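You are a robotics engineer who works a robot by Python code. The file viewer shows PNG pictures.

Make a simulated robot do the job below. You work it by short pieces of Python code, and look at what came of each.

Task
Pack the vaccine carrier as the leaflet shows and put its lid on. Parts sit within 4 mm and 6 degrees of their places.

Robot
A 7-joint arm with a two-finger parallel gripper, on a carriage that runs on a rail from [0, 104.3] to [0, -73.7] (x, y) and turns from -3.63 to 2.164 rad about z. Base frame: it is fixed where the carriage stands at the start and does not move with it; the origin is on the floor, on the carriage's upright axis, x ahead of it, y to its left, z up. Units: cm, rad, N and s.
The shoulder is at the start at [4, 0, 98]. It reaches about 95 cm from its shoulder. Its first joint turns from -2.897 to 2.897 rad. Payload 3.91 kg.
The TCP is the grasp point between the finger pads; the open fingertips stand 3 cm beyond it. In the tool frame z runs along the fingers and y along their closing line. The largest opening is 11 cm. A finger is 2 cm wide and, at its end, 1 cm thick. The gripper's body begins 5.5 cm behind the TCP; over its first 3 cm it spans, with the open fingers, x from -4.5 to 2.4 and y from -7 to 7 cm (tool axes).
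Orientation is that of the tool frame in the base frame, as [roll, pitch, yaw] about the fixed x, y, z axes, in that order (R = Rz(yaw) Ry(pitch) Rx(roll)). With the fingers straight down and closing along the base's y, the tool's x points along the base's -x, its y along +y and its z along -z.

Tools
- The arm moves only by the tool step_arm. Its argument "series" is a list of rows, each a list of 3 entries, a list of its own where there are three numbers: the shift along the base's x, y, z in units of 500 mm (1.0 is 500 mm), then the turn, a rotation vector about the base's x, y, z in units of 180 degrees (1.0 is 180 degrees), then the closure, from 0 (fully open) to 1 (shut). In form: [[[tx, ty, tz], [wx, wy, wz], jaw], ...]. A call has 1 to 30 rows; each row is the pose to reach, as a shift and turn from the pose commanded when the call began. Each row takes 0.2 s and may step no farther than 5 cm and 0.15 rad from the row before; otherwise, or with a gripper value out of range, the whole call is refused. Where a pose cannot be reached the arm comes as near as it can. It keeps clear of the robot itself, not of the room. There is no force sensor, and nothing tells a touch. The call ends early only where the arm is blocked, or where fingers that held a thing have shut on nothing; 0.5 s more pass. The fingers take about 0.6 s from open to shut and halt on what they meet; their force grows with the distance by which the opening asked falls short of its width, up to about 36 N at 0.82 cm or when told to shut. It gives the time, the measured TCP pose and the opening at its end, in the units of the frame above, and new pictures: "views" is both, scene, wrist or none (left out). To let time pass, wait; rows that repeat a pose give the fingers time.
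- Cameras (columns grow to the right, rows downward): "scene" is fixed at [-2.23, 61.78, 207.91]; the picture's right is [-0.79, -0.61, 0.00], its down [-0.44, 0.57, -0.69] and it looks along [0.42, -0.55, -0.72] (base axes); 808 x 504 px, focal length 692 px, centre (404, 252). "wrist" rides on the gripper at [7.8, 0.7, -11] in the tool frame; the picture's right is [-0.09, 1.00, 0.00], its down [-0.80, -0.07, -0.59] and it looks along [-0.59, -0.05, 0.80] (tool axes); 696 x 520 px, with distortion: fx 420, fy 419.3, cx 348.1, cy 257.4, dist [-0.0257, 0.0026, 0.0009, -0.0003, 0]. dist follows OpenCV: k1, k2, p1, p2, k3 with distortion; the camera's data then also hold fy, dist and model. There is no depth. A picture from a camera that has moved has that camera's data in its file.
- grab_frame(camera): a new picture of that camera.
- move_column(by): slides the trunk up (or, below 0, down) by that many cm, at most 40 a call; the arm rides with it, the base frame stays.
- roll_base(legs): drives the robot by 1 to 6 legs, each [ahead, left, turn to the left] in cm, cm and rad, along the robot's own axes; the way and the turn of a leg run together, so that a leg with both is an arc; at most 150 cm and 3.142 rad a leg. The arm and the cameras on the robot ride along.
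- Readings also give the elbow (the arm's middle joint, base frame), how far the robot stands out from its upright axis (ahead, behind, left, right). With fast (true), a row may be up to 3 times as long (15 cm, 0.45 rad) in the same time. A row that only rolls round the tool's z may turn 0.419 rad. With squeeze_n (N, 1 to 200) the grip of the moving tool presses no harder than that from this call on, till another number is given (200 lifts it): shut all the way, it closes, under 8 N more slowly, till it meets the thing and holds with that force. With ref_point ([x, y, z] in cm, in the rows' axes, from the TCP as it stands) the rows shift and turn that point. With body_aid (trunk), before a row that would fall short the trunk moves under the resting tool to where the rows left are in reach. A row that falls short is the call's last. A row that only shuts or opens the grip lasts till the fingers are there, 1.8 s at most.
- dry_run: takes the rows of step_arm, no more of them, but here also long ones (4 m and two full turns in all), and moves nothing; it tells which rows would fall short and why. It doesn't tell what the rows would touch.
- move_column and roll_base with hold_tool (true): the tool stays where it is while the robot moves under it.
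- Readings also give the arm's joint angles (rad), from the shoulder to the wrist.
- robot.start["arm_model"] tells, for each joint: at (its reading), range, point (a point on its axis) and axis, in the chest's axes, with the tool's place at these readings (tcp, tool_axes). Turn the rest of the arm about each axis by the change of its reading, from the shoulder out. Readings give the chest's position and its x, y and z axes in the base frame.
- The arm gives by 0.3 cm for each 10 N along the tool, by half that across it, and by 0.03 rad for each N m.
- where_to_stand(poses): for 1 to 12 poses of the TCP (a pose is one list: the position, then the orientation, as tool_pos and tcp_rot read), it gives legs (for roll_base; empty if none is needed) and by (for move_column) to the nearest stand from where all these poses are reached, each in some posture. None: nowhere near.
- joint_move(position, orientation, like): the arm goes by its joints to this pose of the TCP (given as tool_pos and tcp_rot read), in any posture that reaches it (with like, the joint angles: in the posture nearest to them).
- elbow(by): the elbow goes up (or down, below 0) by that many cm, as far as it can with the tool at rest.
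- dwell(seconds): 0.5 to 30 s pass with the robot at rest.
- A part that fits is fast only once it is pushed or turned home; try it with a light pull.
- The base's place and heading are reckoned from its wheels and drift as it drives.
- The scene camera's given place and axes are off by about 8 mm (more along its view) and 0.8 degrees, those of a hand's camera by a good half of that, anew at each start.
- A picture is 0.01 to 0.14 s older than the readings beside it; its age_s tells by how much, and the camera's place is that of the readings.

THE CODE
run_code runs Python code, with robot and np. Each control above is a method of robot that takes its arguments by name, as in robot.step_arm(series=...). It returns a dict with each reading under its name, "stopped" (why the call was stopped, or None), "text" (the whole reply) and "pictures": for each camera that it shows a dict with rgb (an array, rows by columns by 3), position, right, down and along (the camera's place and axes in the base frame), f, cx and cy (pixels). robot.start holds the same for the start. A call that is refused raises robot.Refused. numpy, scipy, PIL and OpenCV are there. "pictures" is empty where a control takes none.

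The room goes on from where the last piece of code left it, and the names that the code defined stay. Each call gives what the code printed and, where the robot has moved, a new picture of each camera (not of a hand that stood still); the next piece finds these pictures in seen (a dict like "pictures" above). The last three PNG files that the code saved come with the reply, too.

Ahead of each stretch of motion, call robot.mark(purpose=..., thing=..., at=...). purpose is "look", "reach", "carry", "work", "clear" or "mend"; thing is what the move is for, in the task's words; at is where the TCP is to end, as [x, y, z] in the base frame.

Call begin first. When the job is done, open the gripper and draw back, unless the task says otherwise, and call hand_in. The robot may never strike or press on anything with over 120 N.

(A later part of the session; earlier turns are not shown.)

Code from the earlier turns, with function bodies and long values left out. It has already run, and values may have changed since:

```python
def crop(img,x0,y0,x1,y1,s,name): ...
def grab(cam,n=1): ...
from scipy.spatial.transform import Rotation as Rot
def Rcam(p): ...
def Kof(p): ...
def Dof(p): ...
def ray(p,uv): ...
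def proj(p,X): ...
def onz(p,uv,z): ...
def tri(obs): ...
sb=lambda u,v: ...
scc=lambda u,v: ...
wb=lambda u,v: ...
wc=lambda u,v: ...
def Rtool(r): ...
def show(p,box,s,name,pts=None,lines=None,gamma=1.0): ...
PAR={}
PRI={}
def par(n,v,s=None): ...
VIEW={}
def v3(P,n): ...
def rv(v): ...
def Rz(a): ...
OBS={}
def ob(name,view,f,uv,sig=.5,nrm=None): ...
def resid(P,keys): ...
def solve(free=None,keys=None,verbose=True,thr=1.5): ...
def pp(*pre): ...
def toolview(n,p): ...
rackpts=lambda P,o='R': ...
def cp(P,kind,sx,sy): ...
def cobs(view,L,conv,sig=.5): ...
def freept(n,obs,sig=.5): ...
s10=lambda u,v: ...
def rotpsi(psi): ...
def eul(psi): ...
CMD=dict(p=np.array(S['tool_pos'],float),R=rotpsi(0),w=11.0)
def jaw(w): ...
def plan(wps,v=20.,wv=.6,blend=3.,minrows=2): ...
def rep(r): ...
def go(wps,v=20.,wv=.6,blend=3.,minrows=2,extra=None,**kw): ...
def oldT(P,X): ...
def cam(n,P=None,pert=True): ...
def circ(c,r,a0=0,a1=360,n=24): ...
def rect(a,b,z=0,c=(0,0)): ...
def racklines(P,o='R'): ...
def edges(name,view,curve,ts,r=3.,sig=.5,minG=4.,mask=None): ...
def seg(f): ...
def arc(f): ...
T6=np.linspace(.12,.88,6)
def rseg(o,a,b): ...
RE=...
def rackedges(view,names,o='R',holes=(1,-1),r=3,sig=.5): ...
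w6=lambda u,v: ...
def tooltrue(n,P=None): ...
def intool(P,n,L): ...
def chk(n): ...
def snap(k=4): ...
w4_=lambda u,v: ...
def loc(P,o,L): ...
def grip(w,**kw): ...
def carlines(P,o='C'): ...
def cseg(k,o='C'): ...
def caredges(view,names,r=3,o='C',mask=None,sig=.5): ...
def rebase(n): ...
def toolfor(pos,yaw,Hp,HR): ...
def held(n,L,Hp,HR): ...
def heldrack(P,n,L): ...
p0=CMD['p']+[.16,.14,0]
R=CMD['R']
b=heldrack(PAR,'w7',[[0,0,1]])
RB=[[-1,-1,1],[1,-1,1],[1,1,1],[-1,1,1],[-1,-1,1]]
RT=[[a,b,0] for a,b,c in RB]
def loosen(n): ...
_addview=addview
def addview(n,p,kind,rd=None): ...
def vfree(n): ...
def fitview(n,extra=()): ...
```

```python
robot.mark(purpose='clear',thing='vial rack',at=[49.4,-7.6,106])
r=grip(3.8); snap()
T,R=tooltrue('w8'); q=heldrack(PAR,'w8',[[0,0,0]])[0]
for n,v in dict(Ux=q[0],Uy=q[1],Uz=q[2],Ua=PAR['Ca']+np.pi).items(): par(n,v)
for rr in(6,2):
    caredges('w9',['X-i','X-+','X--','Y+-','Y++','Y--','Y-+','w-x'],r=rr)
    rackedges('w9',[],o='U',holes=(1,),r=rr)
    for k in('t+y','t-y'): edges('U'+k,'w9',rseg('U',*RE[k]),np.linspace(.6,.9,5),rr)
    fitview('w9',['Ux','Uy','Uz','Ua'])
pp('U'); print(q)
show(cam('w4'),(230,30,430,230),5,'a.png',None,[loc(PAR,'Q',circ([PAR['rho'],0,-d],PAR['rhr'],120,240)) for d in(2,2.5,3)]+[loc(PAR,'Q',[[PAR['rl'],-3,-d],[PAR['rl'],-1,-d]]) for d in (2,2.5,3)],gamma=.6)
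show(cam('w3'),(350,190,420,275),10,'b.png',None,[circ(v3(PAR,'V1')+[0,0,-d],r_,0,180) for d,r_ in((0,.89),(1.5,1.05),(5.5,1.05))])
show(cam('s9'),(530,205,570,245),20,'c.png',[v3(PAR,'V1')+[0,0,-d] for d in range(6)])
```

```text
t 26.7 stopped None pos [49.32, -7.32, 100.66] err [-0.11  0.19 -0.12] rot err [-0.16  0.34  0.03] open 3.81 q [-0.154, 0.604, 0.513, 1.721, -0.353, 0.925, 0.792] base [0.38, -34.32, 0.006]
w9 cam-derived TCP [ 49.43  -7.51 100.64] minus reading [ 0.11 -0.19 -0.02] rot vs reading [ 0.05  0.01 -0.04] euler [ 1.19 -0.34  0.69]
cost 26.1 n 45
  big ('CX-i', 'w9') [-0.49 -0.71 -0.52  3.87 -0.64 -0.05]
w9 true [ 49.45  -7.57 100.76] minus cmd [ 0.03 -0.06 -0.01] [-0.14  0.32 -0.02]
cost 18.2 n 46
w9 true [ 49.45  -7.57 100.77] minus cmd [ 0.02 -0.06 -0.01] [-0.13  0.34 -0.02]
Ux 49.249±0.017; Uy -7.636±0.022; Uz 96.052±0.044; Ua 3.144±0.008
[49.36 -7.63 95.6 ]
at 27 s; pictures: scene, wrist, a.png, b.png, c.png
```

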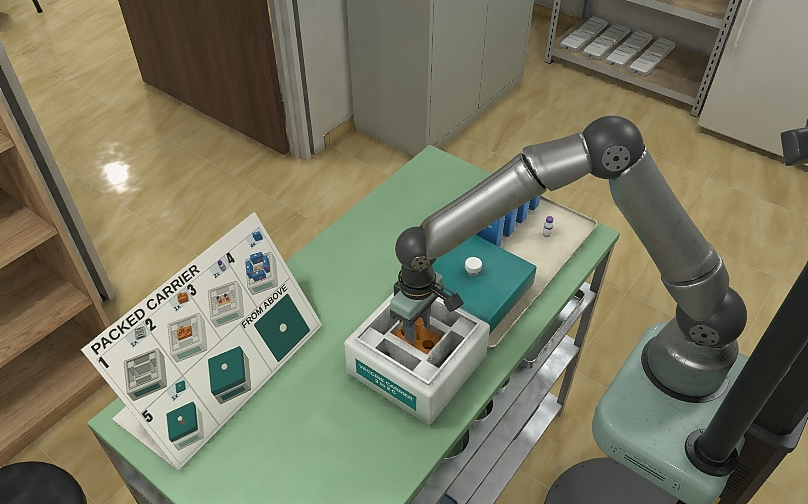

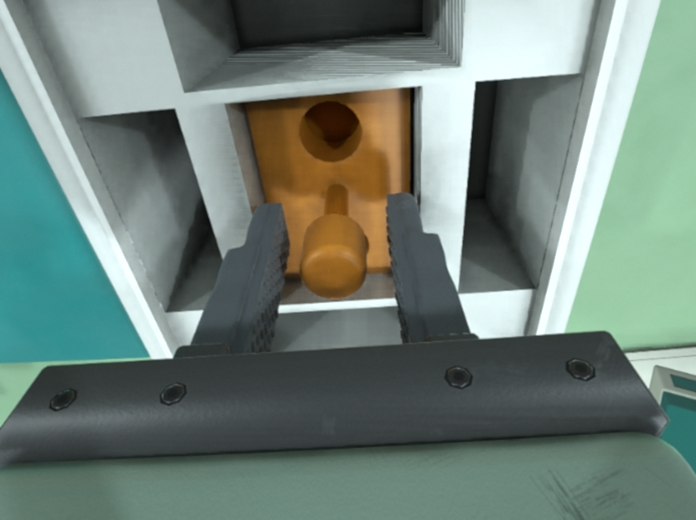

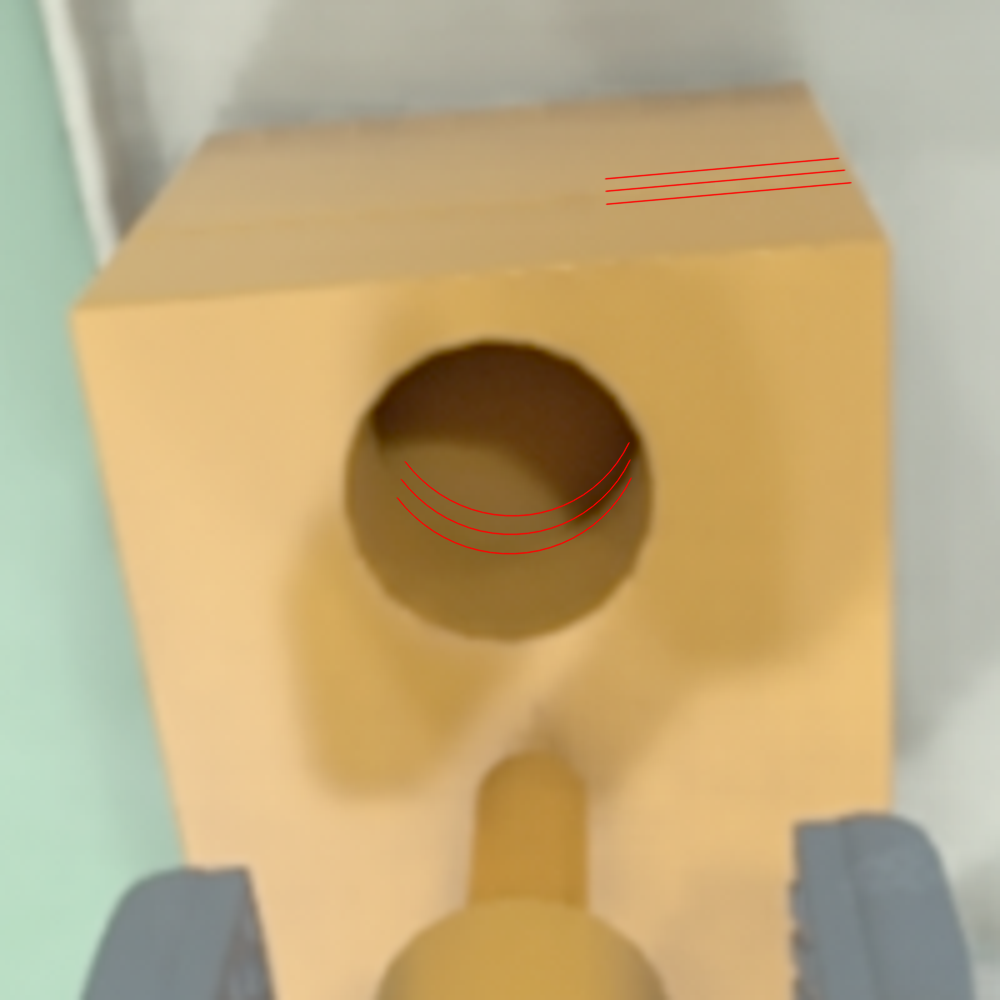

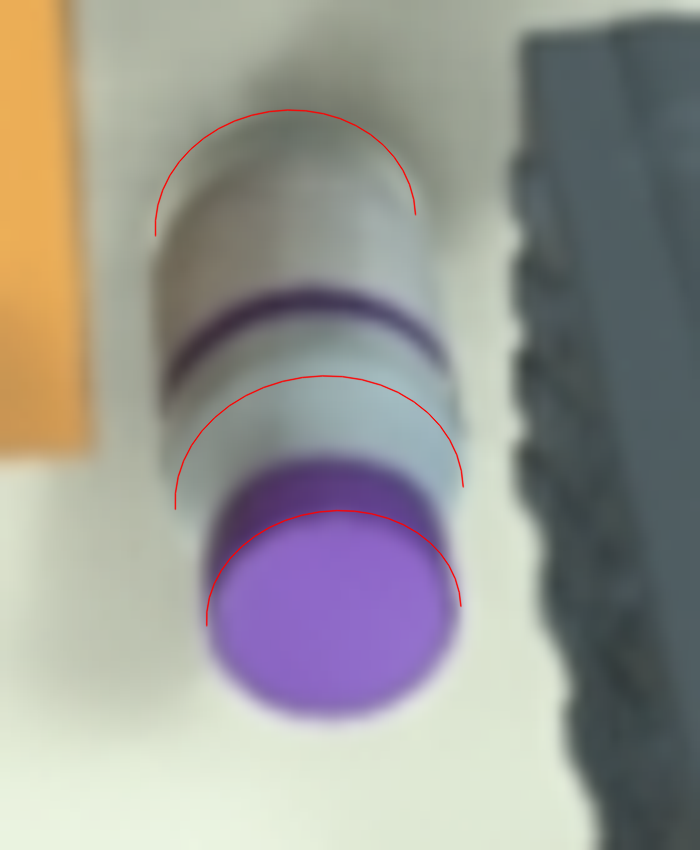

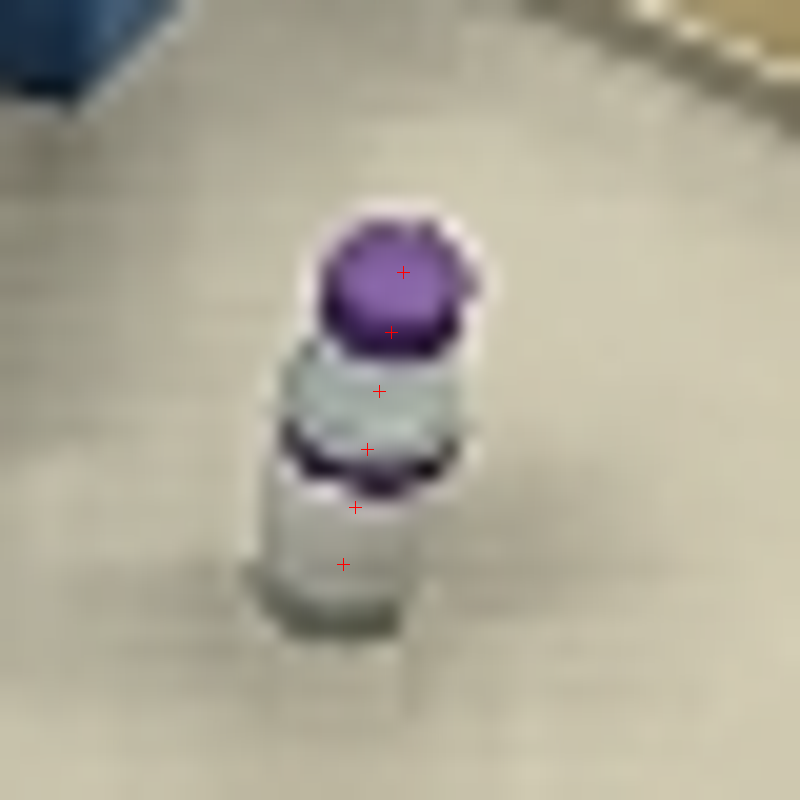

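```python
PAR.update(Ux=q[0],Uy=q[1],Uz=q[2],Ua=PAR['Ca']+np.pi)
for k in('t+y','t-y'): OBS.pop(('U'+k,'w9'),None)
show(cam('w9'),(200,60,460,320),4,'a.png',None,[racklines(PAR,'U')[i] for i in(0,2,3,4)])
robot.mark(purpose='reach',thing='vial',at=[47.15,-58.95,91.95])
p=CMD['p'].copy()
r=go([(p+[0,0,8.5],1,3.8),([47.15,-52,101.5],1,4.2),([47.15,-58.95,97],1,4.2)],blend=3.5); snap()
def viallines(c,r0=.87): return [circ(np.array(c)+[0,0,-d],r_,a0,a1) for d,r_,a0,a1 in((0,r0,0,360),(5.45,1.1,90,270))]
show(cam('w10'),(260,60,420,220),6,'b.png',None,viallines(v3(PAR,'V1')))
show(cam('s10'),(370,290,470,380),10,'c.png',None,[racklines(PAR,'U')[i] for i in(0,2,3,4)])
```

```text
t 30.6 stopped None pos [47.17, -58.89, 97.03] err [0.02 0.06 0.03] rot err [0.09 0.17 0.35] open 4.08 q [0.787, 0.564, 0.339, 1.869, -0.262, 0.756, -0.325] base [0.38, -34.32, 0.006]
w10 cam-derived TCP [ 47.09 -59.16  97.  ] minus reading [-0.08 -0.27 -0.03] rot vs reading [ 0.03  0.08 -0.03] euler [1.32 0.11 0.26]
at 31 s; pictures: scene, wrist, a.png, b.png, c.png
```

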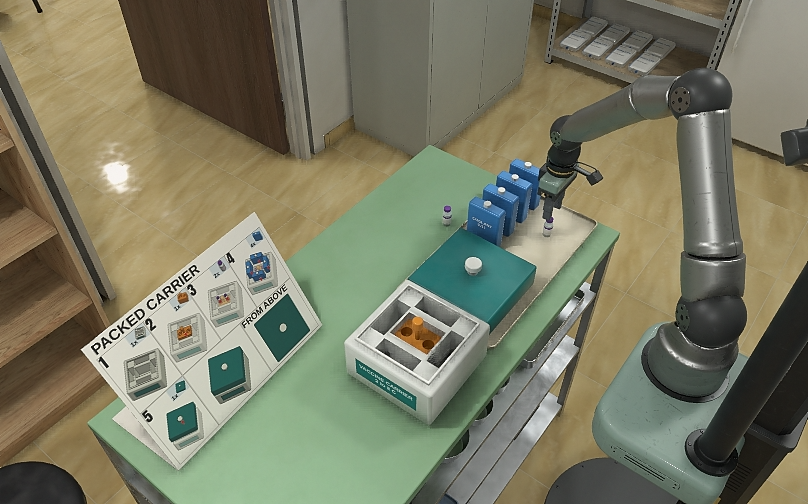

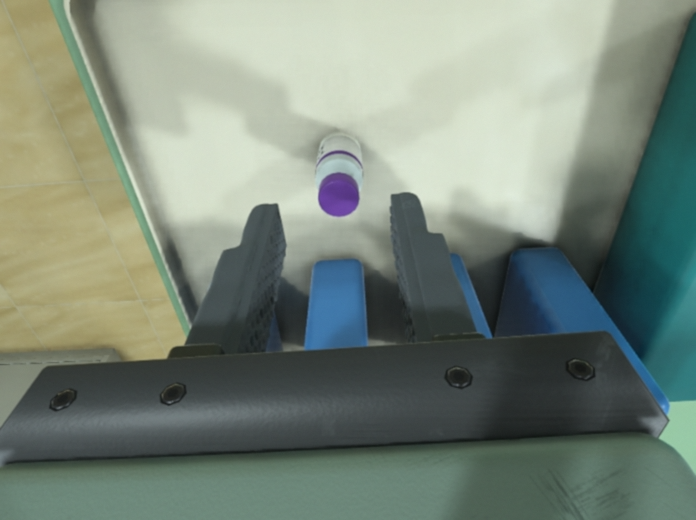

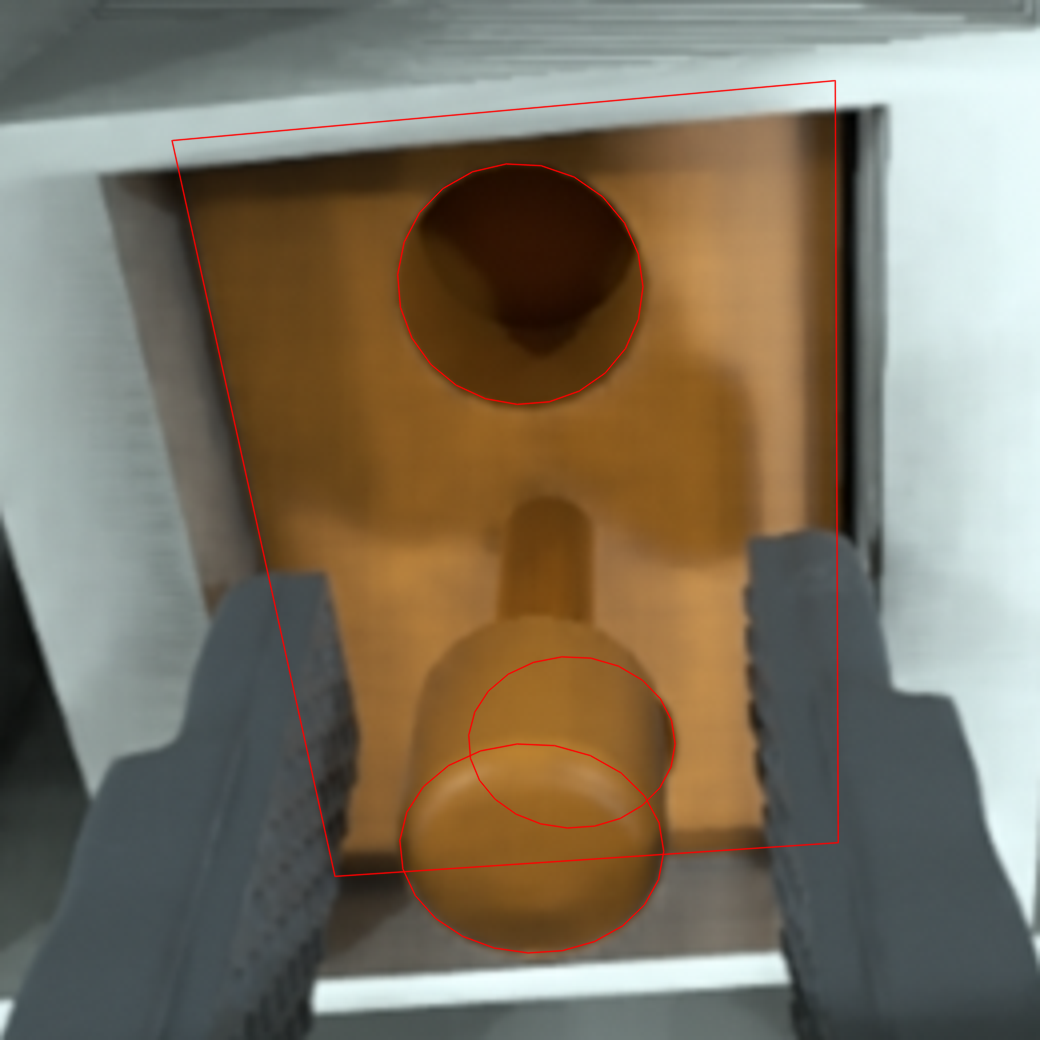

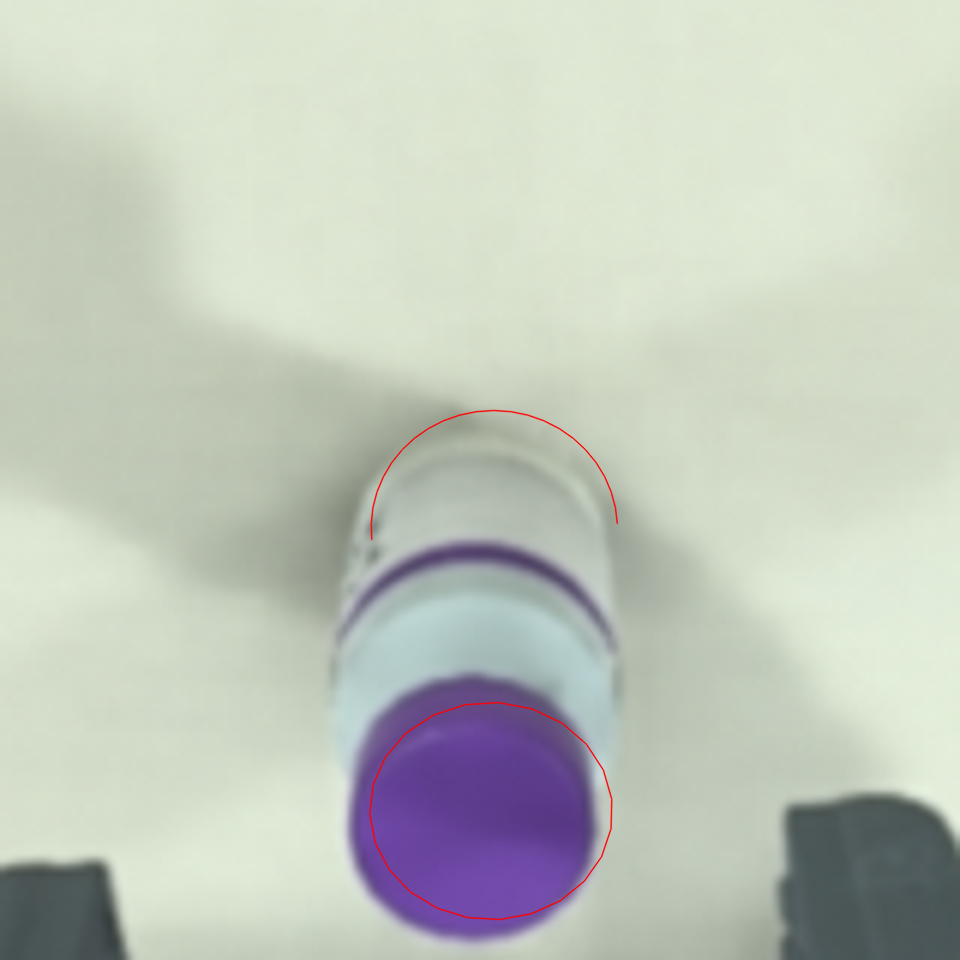

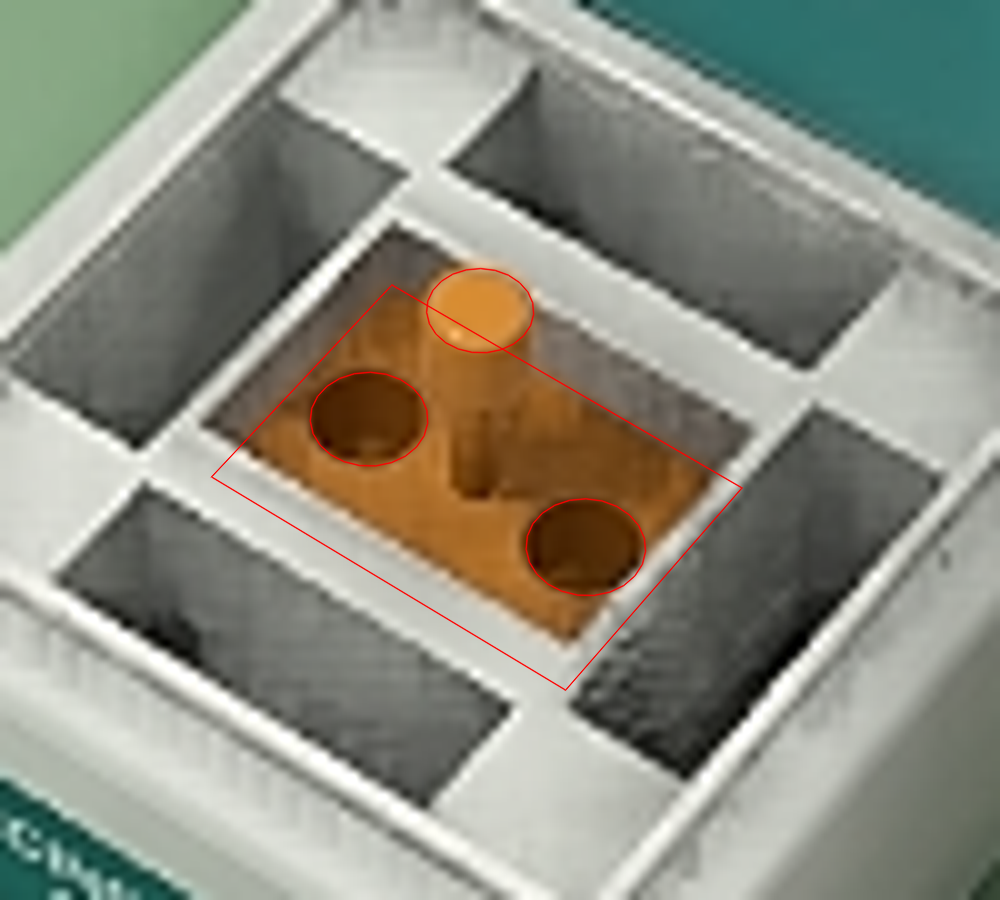

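```python
import time
t0=time.time()
rackedges('w9',[],o='U',holes=(1,),r=2); rackedges('s10',[],o='U',holes=(1,-1),r=1.2)
edges('Uk','w9',arc(lambda P:(loc(P,'U',[0,0,P['rk']])[0],P['rkr'])),np.linspace(-1.2,1.2,6),2.5)
PRI['Ua']=(PAR['Ca']+np.pi-.002,.004)
for rr in(6,2):
    edges('V1c','w10',arc(lambda P:(v3(P,'V1'),P['vcr'])),np.linspace(-1.55,1.55,9),rr); fitview('w10')
solve(thr=2.5); pp('s','w','f','o');pp('U','r');pp('C','c');pp('V','v')
print(time.time()-t0)
for i in range(3,11):
    n='w%d'%i; T,R=tooltrue(n); print(n,v3(PAR,n+'_p'),np.degrees(v3(PAR,n+'_r')),'true-reading',T-VIEW[n]['rd']['tool_pos'],T)
T,R=tooltrue('w10'); print(T-CMD['p'],v3(PAR,'V1')-T)
show(cam('w10'),(260,60,420,220),6,'b.png',None,viallines(v3(PAR,'V1'),PAR['vcr'])+[circ(v3(PAR,'V1')-[0,0,2.5],1.1,90,270)])
```

```text
cost 3.2 n 9
w10 true [ 47.   -59.02  96.96] minus cmd [-0.15 -0.07 -0.04] [0.16 0.3  0.34]
cost 2.5 n 9
w10 true [ 46.99 -59.03  96.94] minus cmd [-0.16 -0.08 -0.06] [0.16 0.3  0.34]
cost 169.2 n 860
  big ('Rv+-', 'w1') [0.26 1.32 2.59 0.1 ]
  big ('Rt-y', 'w2') [-0.07 -3.55  0.16 -0.14 -0.04]
  big ('Hb+x', 's6') [-1.75 -1.95 -1.95 -1.94 -1.74]
spx -0.924±0.243; srx 0.009±0.002; wpx 0.397±0.026; wrx 0.007±0.001; spy -1.138±0.261; sry -0.005±0.002; wpy -0.493±0.047; wry 0.003±0.001; spz 1.105±0.284; srz -0.003±0.002; wpz -0.225±0.078; wrz 0.004±0.001; fw 0.959±0.013; fz 2.962±0.067; fo 0.045±0.018; ox -0.050±0.082; oy 0.088±0.114; oa -0.001±0.002
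rl 4.384±0.010; rw 3.076±0.008; rh 6.906±0.037; rho 2.700±0.008; rk 5.544±0.034; rhr 1.202±0.004; rkr 1.047±0.018; Ux 49.412±0.056; Uy -7.655±0.041; Uz 95.521±0.103; Ua 3.158±0.003
Cx 49.331±0.055; Cy -7.661±0.040; Cz 97.356±0.101; Ca 0.019±0.002; cwx 4.532±0.011; cwy 3.255±0.011; cix 5.011±0.012; cox 8.443±0.045; ciy 5.020±0.012; coy 8.437±0.044; clx 4.527±0.011; cly 4.522±0.011
V1x 47.237±0.056; V1y -59.037±0.062; V1z 91.717±0.114; vcr 0.887±0.011; V2x 69.917±0.459; V2y -47.537±0.504; V2z 90.926±0.556
25.57186985015869
w3 [ 0.04 -0.02  0.02] [-0.01 -0.02  0.  ] true-reading [ 0.12 -0.22 -0.07] [ 45.1  -50.2  104.89]
w4 [ 0.06  0.   -0.05] [ 0.02 -0.06  0.02] true-reading [ 0.14 -0.15 -0.02] [ 42.75 -52.28  98.53]
w5 [-0.02 -0.02 -0.04] [-0.08  0.06  0.04] true-reading [ 0.04 -0.12 -0.06] [ 46.7  -19.97 113.56]
w6 [-0.02 -0.07 -0.03] [-0.03  0.   -0.02] true-reading [ 0.07 -0.23  0.03] [ 49.25  -7.73 110.6 ]
w7 [0.02 0.08 0.04] [ 0.03 -0.02 -0.01] true-reading [ 0.03 -0.12 -0.04] [ 49.34  -7.62 108.77]
w8 [-0.04  0.06 -0.  ] [ 0.01  0.   -0.03] true-reading [-0.01 -0.19 -0.03] [ 49.45  -7.63 100.94]
w9 [ 0.02 -0.1   0.09] [-0.03  0.01  0.01] true-reading [ 0.12 -0.3   0.07] [ 49.44  -7.62 100.73]
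w10 [-0.08  0.07 -0.05] [0.02 0.03 0.01] true-reading [-0.16 -0.2  -0.08] [ 47.01 -59.09  96.95]
[-0.14 -0.14 -0.05] [ 0.23  0.05 -5.23]
at 31 s; pictures: b.png
```

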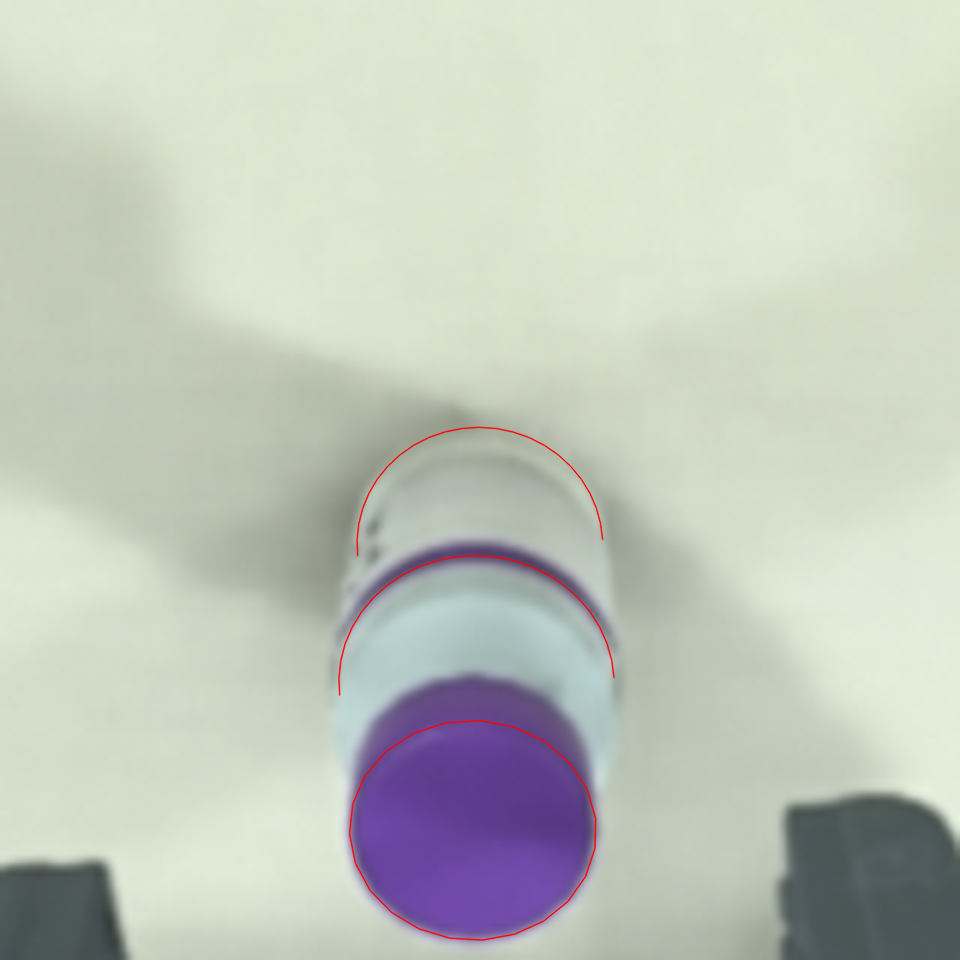

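```python
def rebase(n):
    CMD['p'],CMD['R']=tooltrue(n)
rebase('w10')
pv=v3(PAR,'V1')+[0,0,.25]
r=go([(pv,1,3.3)],v=8); snap()
for rr in(6,2):
    edges('V1c','w11',arc(lambda P:(v3(P,'V1'),P['vcr'])),np.linspace(-1.55,1.55,9),rr); fitview('w11')
T,R=tooltrue('w11'); e=v3(PAR,'V1')-T; print(e)
show(cam('w11'),(260,130,420,310),5,'a.png',None,viallines(v3(PAR,'V1'),PAR['vcr'])+[circ(v3(PAR,'V1')-[0,0,2.55],1.11,90,270)])
if np.abs(e[:2]).max()<.25 and len(OBS[('V1c','w11')][2])>=8:
    r=grip(0,squeeze_n=15)
    if 1.7<r['opening']<2.4:
        hole=loc(PAR,'U',[-PAR['rho'],0,0])[0]
        robot.mark(purpose='carry',thing='vial',at=(hole+[0,0,3.3]).tolist())
        r=go([(pv+[0,0,11],1,0),(hole+[0,-8,13],1,0),(hole+[0,0,13],1,0),(hole+[0,0,6.5],1,0)],blend=3); snap()
        for rr in(5,2):
            caredges('w12',['X-i','Y+-','Y++','Y--','Y-+','w-x','Y+i'],r=rr); rackedges('w12',[],o='U',holes=(1,),r=rr); fitview('w12')
        show(cam('w12'),(230,20,430,310),4,'b.png',None,[racklines(PAR,'U')[i] for i in(0,2,3,4)])
        show(cam('s12'),(370,290,470,380),10,'c.png',None,[racklines(PAR,'U')[i] for i in(2,3)])
```

```text
t 32.0 stopped None pos [47.32, -58.9, 92.01] err [0.08 0.14 0.04] rot err [-0.21 -0.   -0.16] open 3.4 q [0.744, 0.651, 0.291, 1.887, -0.302, 0.644, -0.278] base [0.38, -34.32, 0.006]
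w11 cam-derived TCP [ 47.29 -58.97  91.85] minus reading [-0.03 -0.07 -0.16] rot vs reading [-0.17  0.07 -0.19] euler [ 0.65 -0.37  0.07]
cost 0.7 n 9
w11 true [ 47.29 -58.96  91.89] minus cmd [ 0.05  0.07 -0.08] [-0.37  0.07 -0.35]
cost 0.8 n 9
w11 true [ 47.29 -58.97  91.89] minus cmd [ 0.05  0.07 -0.08] [-0.37  0.07 -0.35]
[-0.05 -0.07 -0.17]
t 33.0 stopped None pos [47.32, -58.9, 92.0] err [0.08 0.14 0.03] rot err [-0.21 -0.   -0.16] open 2.1 q [0.744, 0.651, 0.291, 1.887, -0.302, 0.644, -0.278] base [0.38, -34.32, 0.006]
t 37.3 stopped None pos [52.1, -7.42, 101.85] err [-0.01  0.19 -0.17] rot err [-0.21 -0.   -0.16] open 2.1 q [-0.168, 0.63, 0.483, 1.623, -0.344, 0.976, 0.757] base [0.38, -34.32, 0.006]
w12 cam-derived TCP [ 52.34  -7.55 101.87] minus reading [ 0.24 -0.13  0.02] rot vs reading [-0.23 -0.   -0.14] euler [ 0.7  -0.43 -0.  ]
cost 4.4 n 26
w12 true [ 52.28  -7.57 101.82] minus cmd [ 0.17  0.04 -0.2 ] [-0.43  0.02 -0.26]
cost 5.0 n 27
w12 true [ 52.28  -7.57 101.82] minus cmd [ 0.17  0.04 -0.2 ] [-0.43  0.02 -0.26]
at 37 s; pictures: scene, wrist, a.png, b.png, c.png
```

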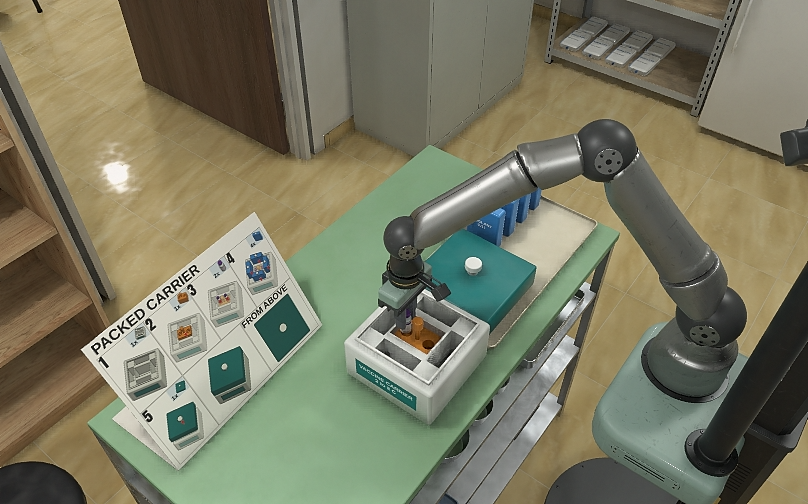

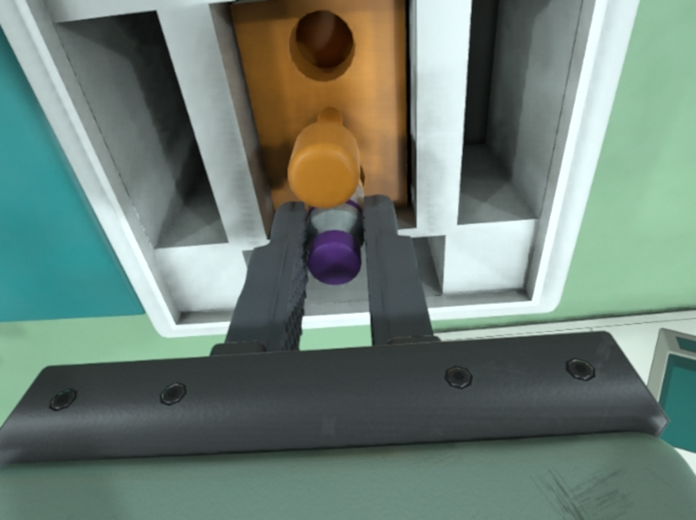

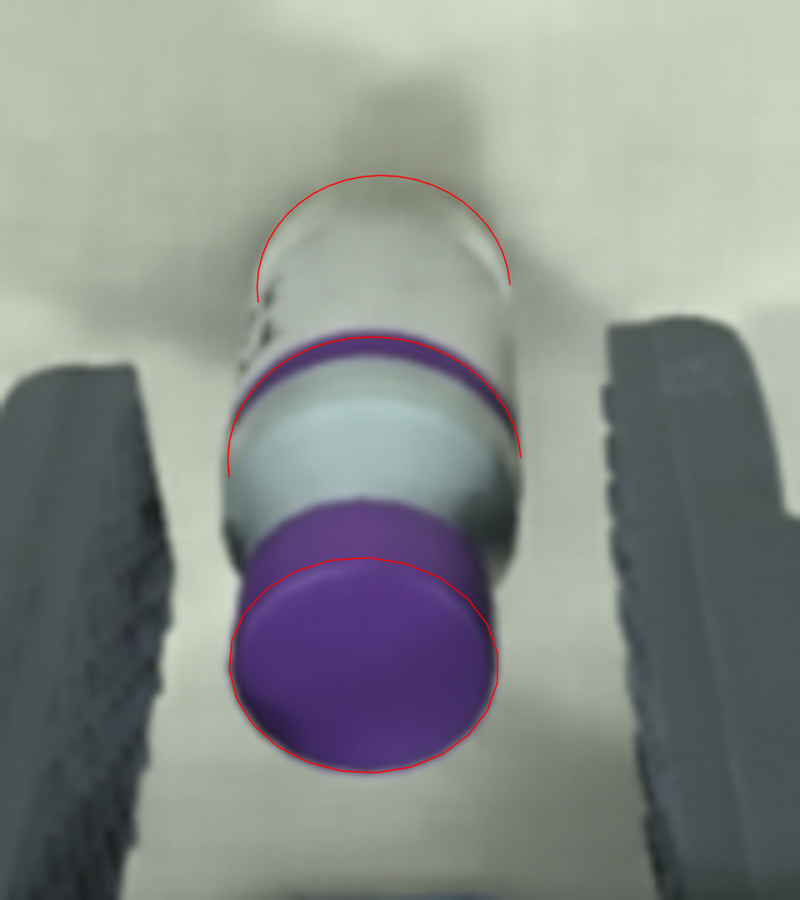

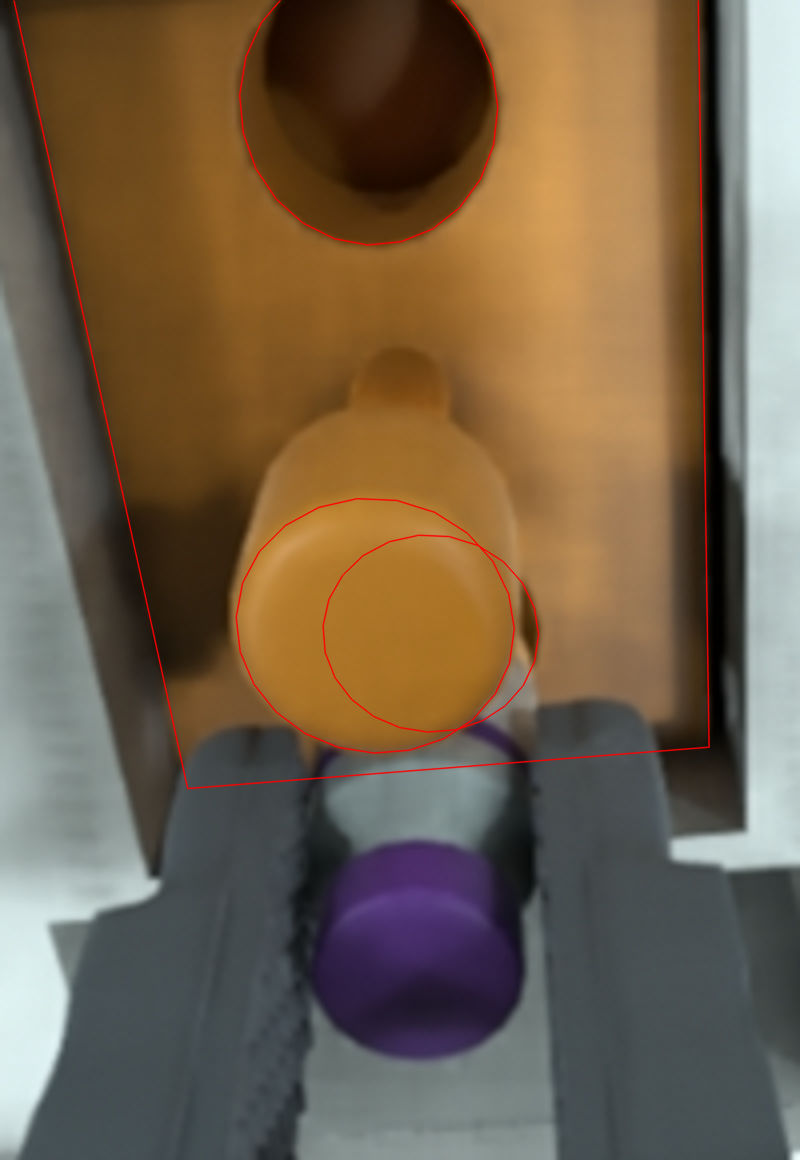

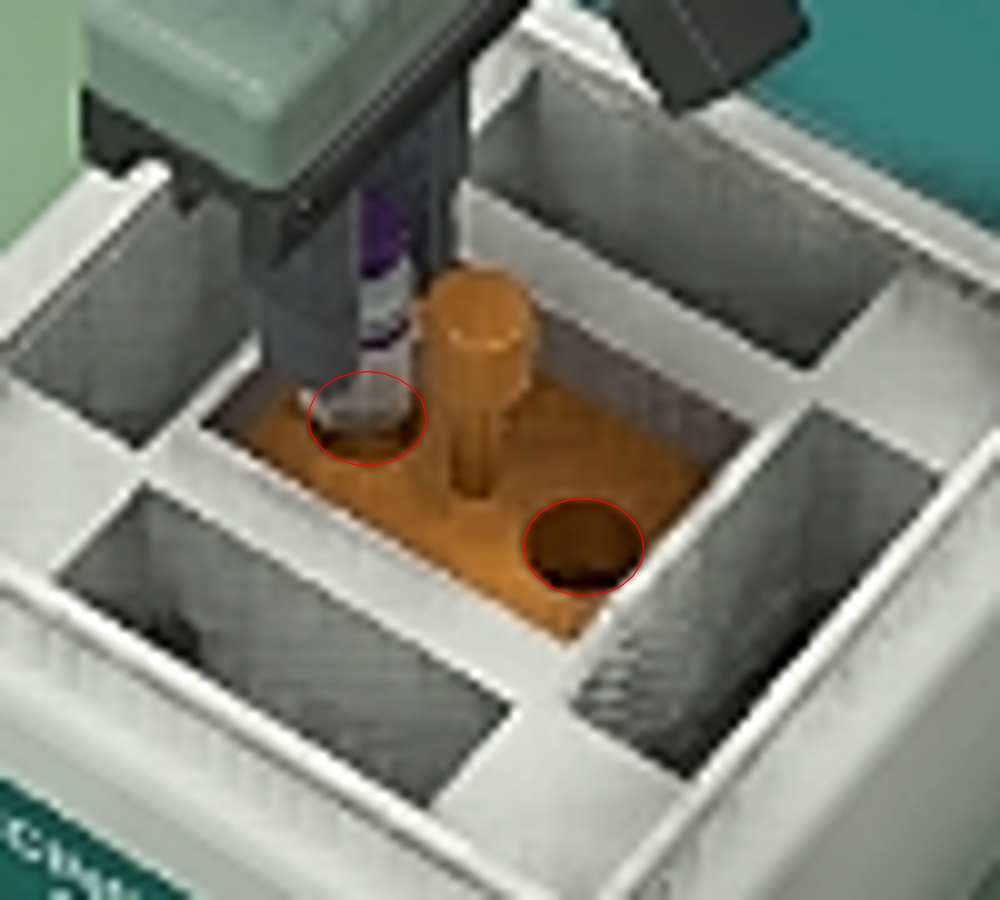

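```python
def heldvial(n,n0,V):
    T,R=tooltrue(n0); c=R.T@(v3(PAR,V)-T); ax=R.T@[0,0,-1.]
    o='h'+n
    par(o+'x',c[0]);par(o+'y',0);par(o+'z',c[2],.02)
    for rr in(4,2):
        k=edges(o,n,arc(lambda P:(intool(P,n,v3(P,o))[0],P['vcr'])),np.linspace(-1.1,1.1,9),rr)
        solve([o+a for a in'xyz'],[(o,n)],verbose=False)
    OBS.pop((o,n)); h=v3(PAR,o); print('before grip',c,'held',h,k)
    for a in 'xyz': PAR.pop(o+a)
    return h,ax
h,ax=heldvial('w12','w11','V1'); ax[1]=0
def hv(n,d): return intool(PAR,n,h+ax*d)[0]
print('bottom-hole',hv('w12',5.45)-hole)
show(cam('w12'),(290,160,380,295),9,'a.png',None,[circ(hv('w12',0),PAR['vcr']),circ(hv('w12',2.55),1.11,90,270),circ(hv('w12',5.45),1.1,70,130)],gamma=.7)
show(cam('s12'),(390,300,430,345),20,'b.png',None,[circ(hv('w12',5.45),1.1,30,220),circ(hv('w12',2.55),1.1,140,220)])
```

```text
before grip [ 0.05 -0.07  0.17] held [ 0.03 -0.01  0.17] 9
bottom-hole [ 0.15 -0.02  0.68]
at 37 s; pictures: a.png, b.png
```

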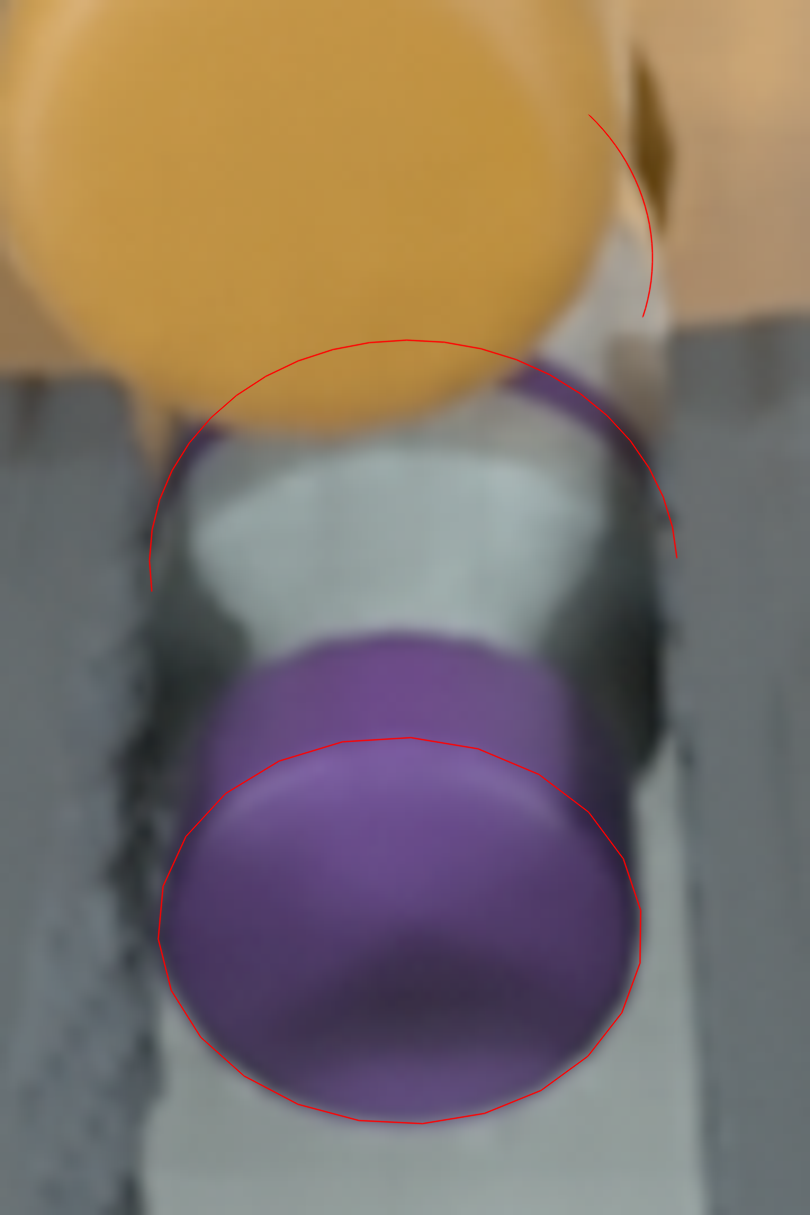

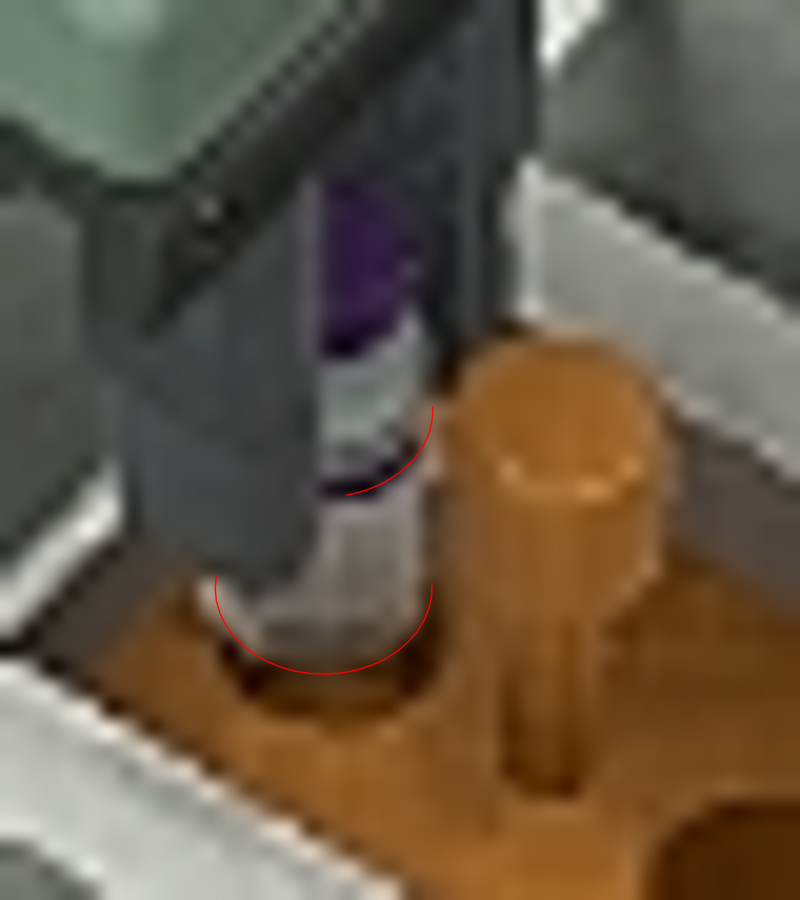

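```python
def fitC(n,names,hole=True,rs=(5,2)):
    for rr in rs:
        caredges(n,names,r=rr)
        if hole: rackedges(n,[],o='U',holes=(1,),r=rr)
        if rr==rs[-1]: fitview(n)
        else: solve(vfree(n),[k for k in OBS if k[1]==n],verbose=False)
p0=CMD['p']+[-.17,.0,0]
r=go([(p0+[0,0,-.15],1,0),(p0+[0,0,-1.4],1,0)],v=2.5,blend=.1); n=snap()
fitC(n,['X-i','Y+-','Y++','Y--','Y-+','w-x','Y+i'])
h2,_=heldvial(n,'w11','V1'); e=hv(n,5.45)-hole; print(e)
if e[2]<-.5 and np.abs(h2-h).max()<.06:
    r=go([(CMD['p']+[0,0,-2.4-e[2]],1,0)],v=4); n=snap()
    fitC(n,['X-i','Y+-','Y++','Y--','Y-+','w-x']); h2,_=heldvial(n,'w11','V1'); print(hv(n,5.45)-hole)
```

```text
t 38.6 stopped None pos [52.02, -7.53, 100.67] err [0.08 0.08 0.05] rot err [-0.21 -0.   -0.16] open 2.1 q [-0.154, 0.648, 0.499, 1.642, -0.37, 0.949, 0.777] base [0.38, -34.32, 0.006]
w13 cam-derived TCP [ 52.15  -7.64 100.55] minus reading [ 0.13 -0.11 -0.12] rot vs reading [-0.04 -0.04 -0.16] euler [ 0.68 -0.25 -0.04]
cost 5.7 n 28
w13 true [ 52.15  -7.7  100.6 ] minus cmd [ 0.2  -0.09 -0.02] [-0.29 -0.06 -0.23]
before grip [ 0.05 -0.07  0.17] held [ 0.03 -0.01  0.17] 9
[ 0.02 -0.13 -0.55]
t 39.5 stopped None pos [52.08, -7.49, 98.88] err [0.14 0.12 0.11] rot err [-0.2  -0.06 -0.16] open 2.1 q [-0.164, 0.67, 0.485, 1.653, -0.382, 0.916, 0.785] base [0.38, -34.32, 0.006]
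w14 cam-derived TCP [52.13 -7.68 99.07] minus reading [ 0.05 -0.19  0.19] rot vs reading [-0.07 -0.15 -0.14] euler [ 0.7  -0.28 -0.21]
cost 8.5 n 24
w14 true [52.11 -7.67 98.96] minus cmd [ 0.16 -0.06  0.2 ] [-0.3  -0.2  -0.21]
before grip [ 0.05 -0.07  0.17] held [ 0.03 -0.02  0.17] 9
[-0.01 -0.11 -2.18]
at 40 s; pictures: scene, wrist
```

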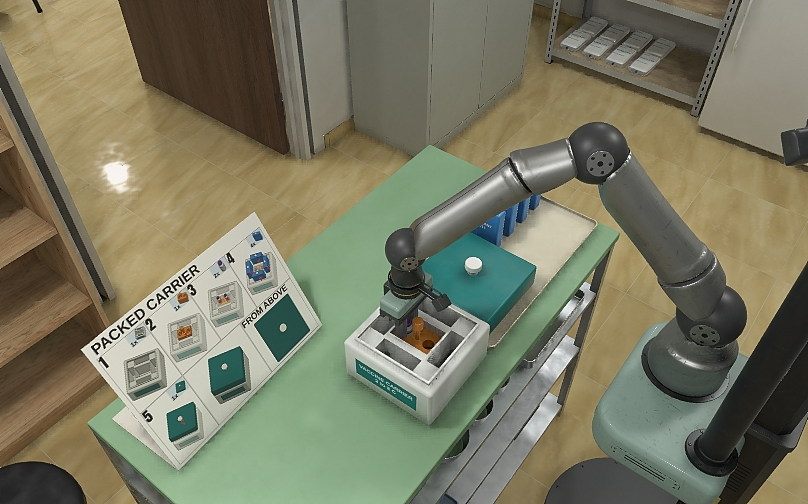

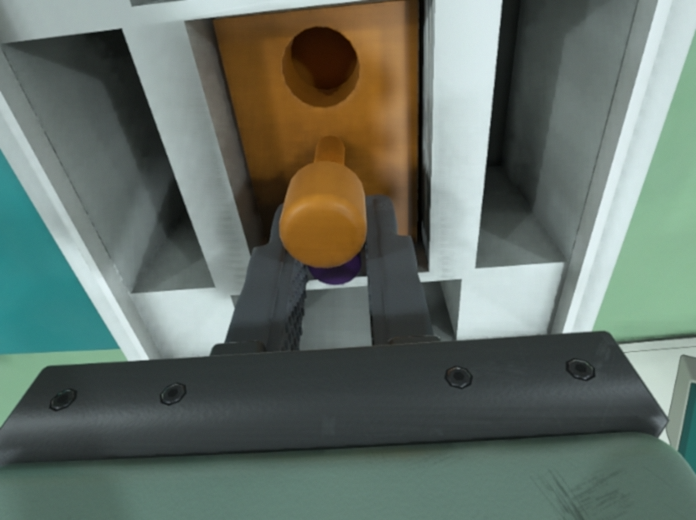

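```python
robot.mark(purpose='clear',thing='vial',at=[52.1,-7.6,106])
r=grip(3.1)
robot.mark(purpose='reach',thing='second vial',at=[69.8,-47.3,91.4])
CMD['p']=CMD['p']+[.1,-.03,0]; CMD['R']=rv(np.radians([-.25,0,-.2]))@CMD['R']
p=CMD['p'].copy()
r=go([(p+[0,0,9],1,3.1),([69.7,-46,104],1,4.4),([69.7,-47.3,97],1,4.4)],blend=3.3); n=snap()
show(cam(n),(260,60,420,220),6,'b.png',None,viallines(v3(PAR,'V2')))
show(cam('s'+n[1:]),(370,290,470,380),10,'c.png',None,[racklines(PAR,'U')[i] for i in(2,3,4)]+[circ(hole+[0,0,5.45-2.3],.88)])
```

```text
t 40.2 stopped None pos [51.88, -7.51, 98.81] err [-0.06  0.1   0.04] rot err [-0.2  -0.06 -0.16] open 3.07 q [-0.166, 0.674, 0.483, 1.655, -0.382, 0.911, 0.787] base [0.38, -34.32, 0.006]
t 43.8 stopped None pos [69.62, -47.29, 97.05] err [-0.08  0.01  0.05] rot err [ 0.2   0.06 -0.11] open 4.3 q [0.398, 0.979, 0.405, 1.089, -0.365, 1.145, -0.019] base [0.38, -34.32, 0.006]
w15 cam-derived TCP [ 69.69 -47.27  97.17] minus reading [0.07 0.02 0.12] rot vs reading [-0.08  0.18  0.06] euler [0.95 0.13 0.24]
at 44 s; pictures: scene, wrist, b.png, c.png
```

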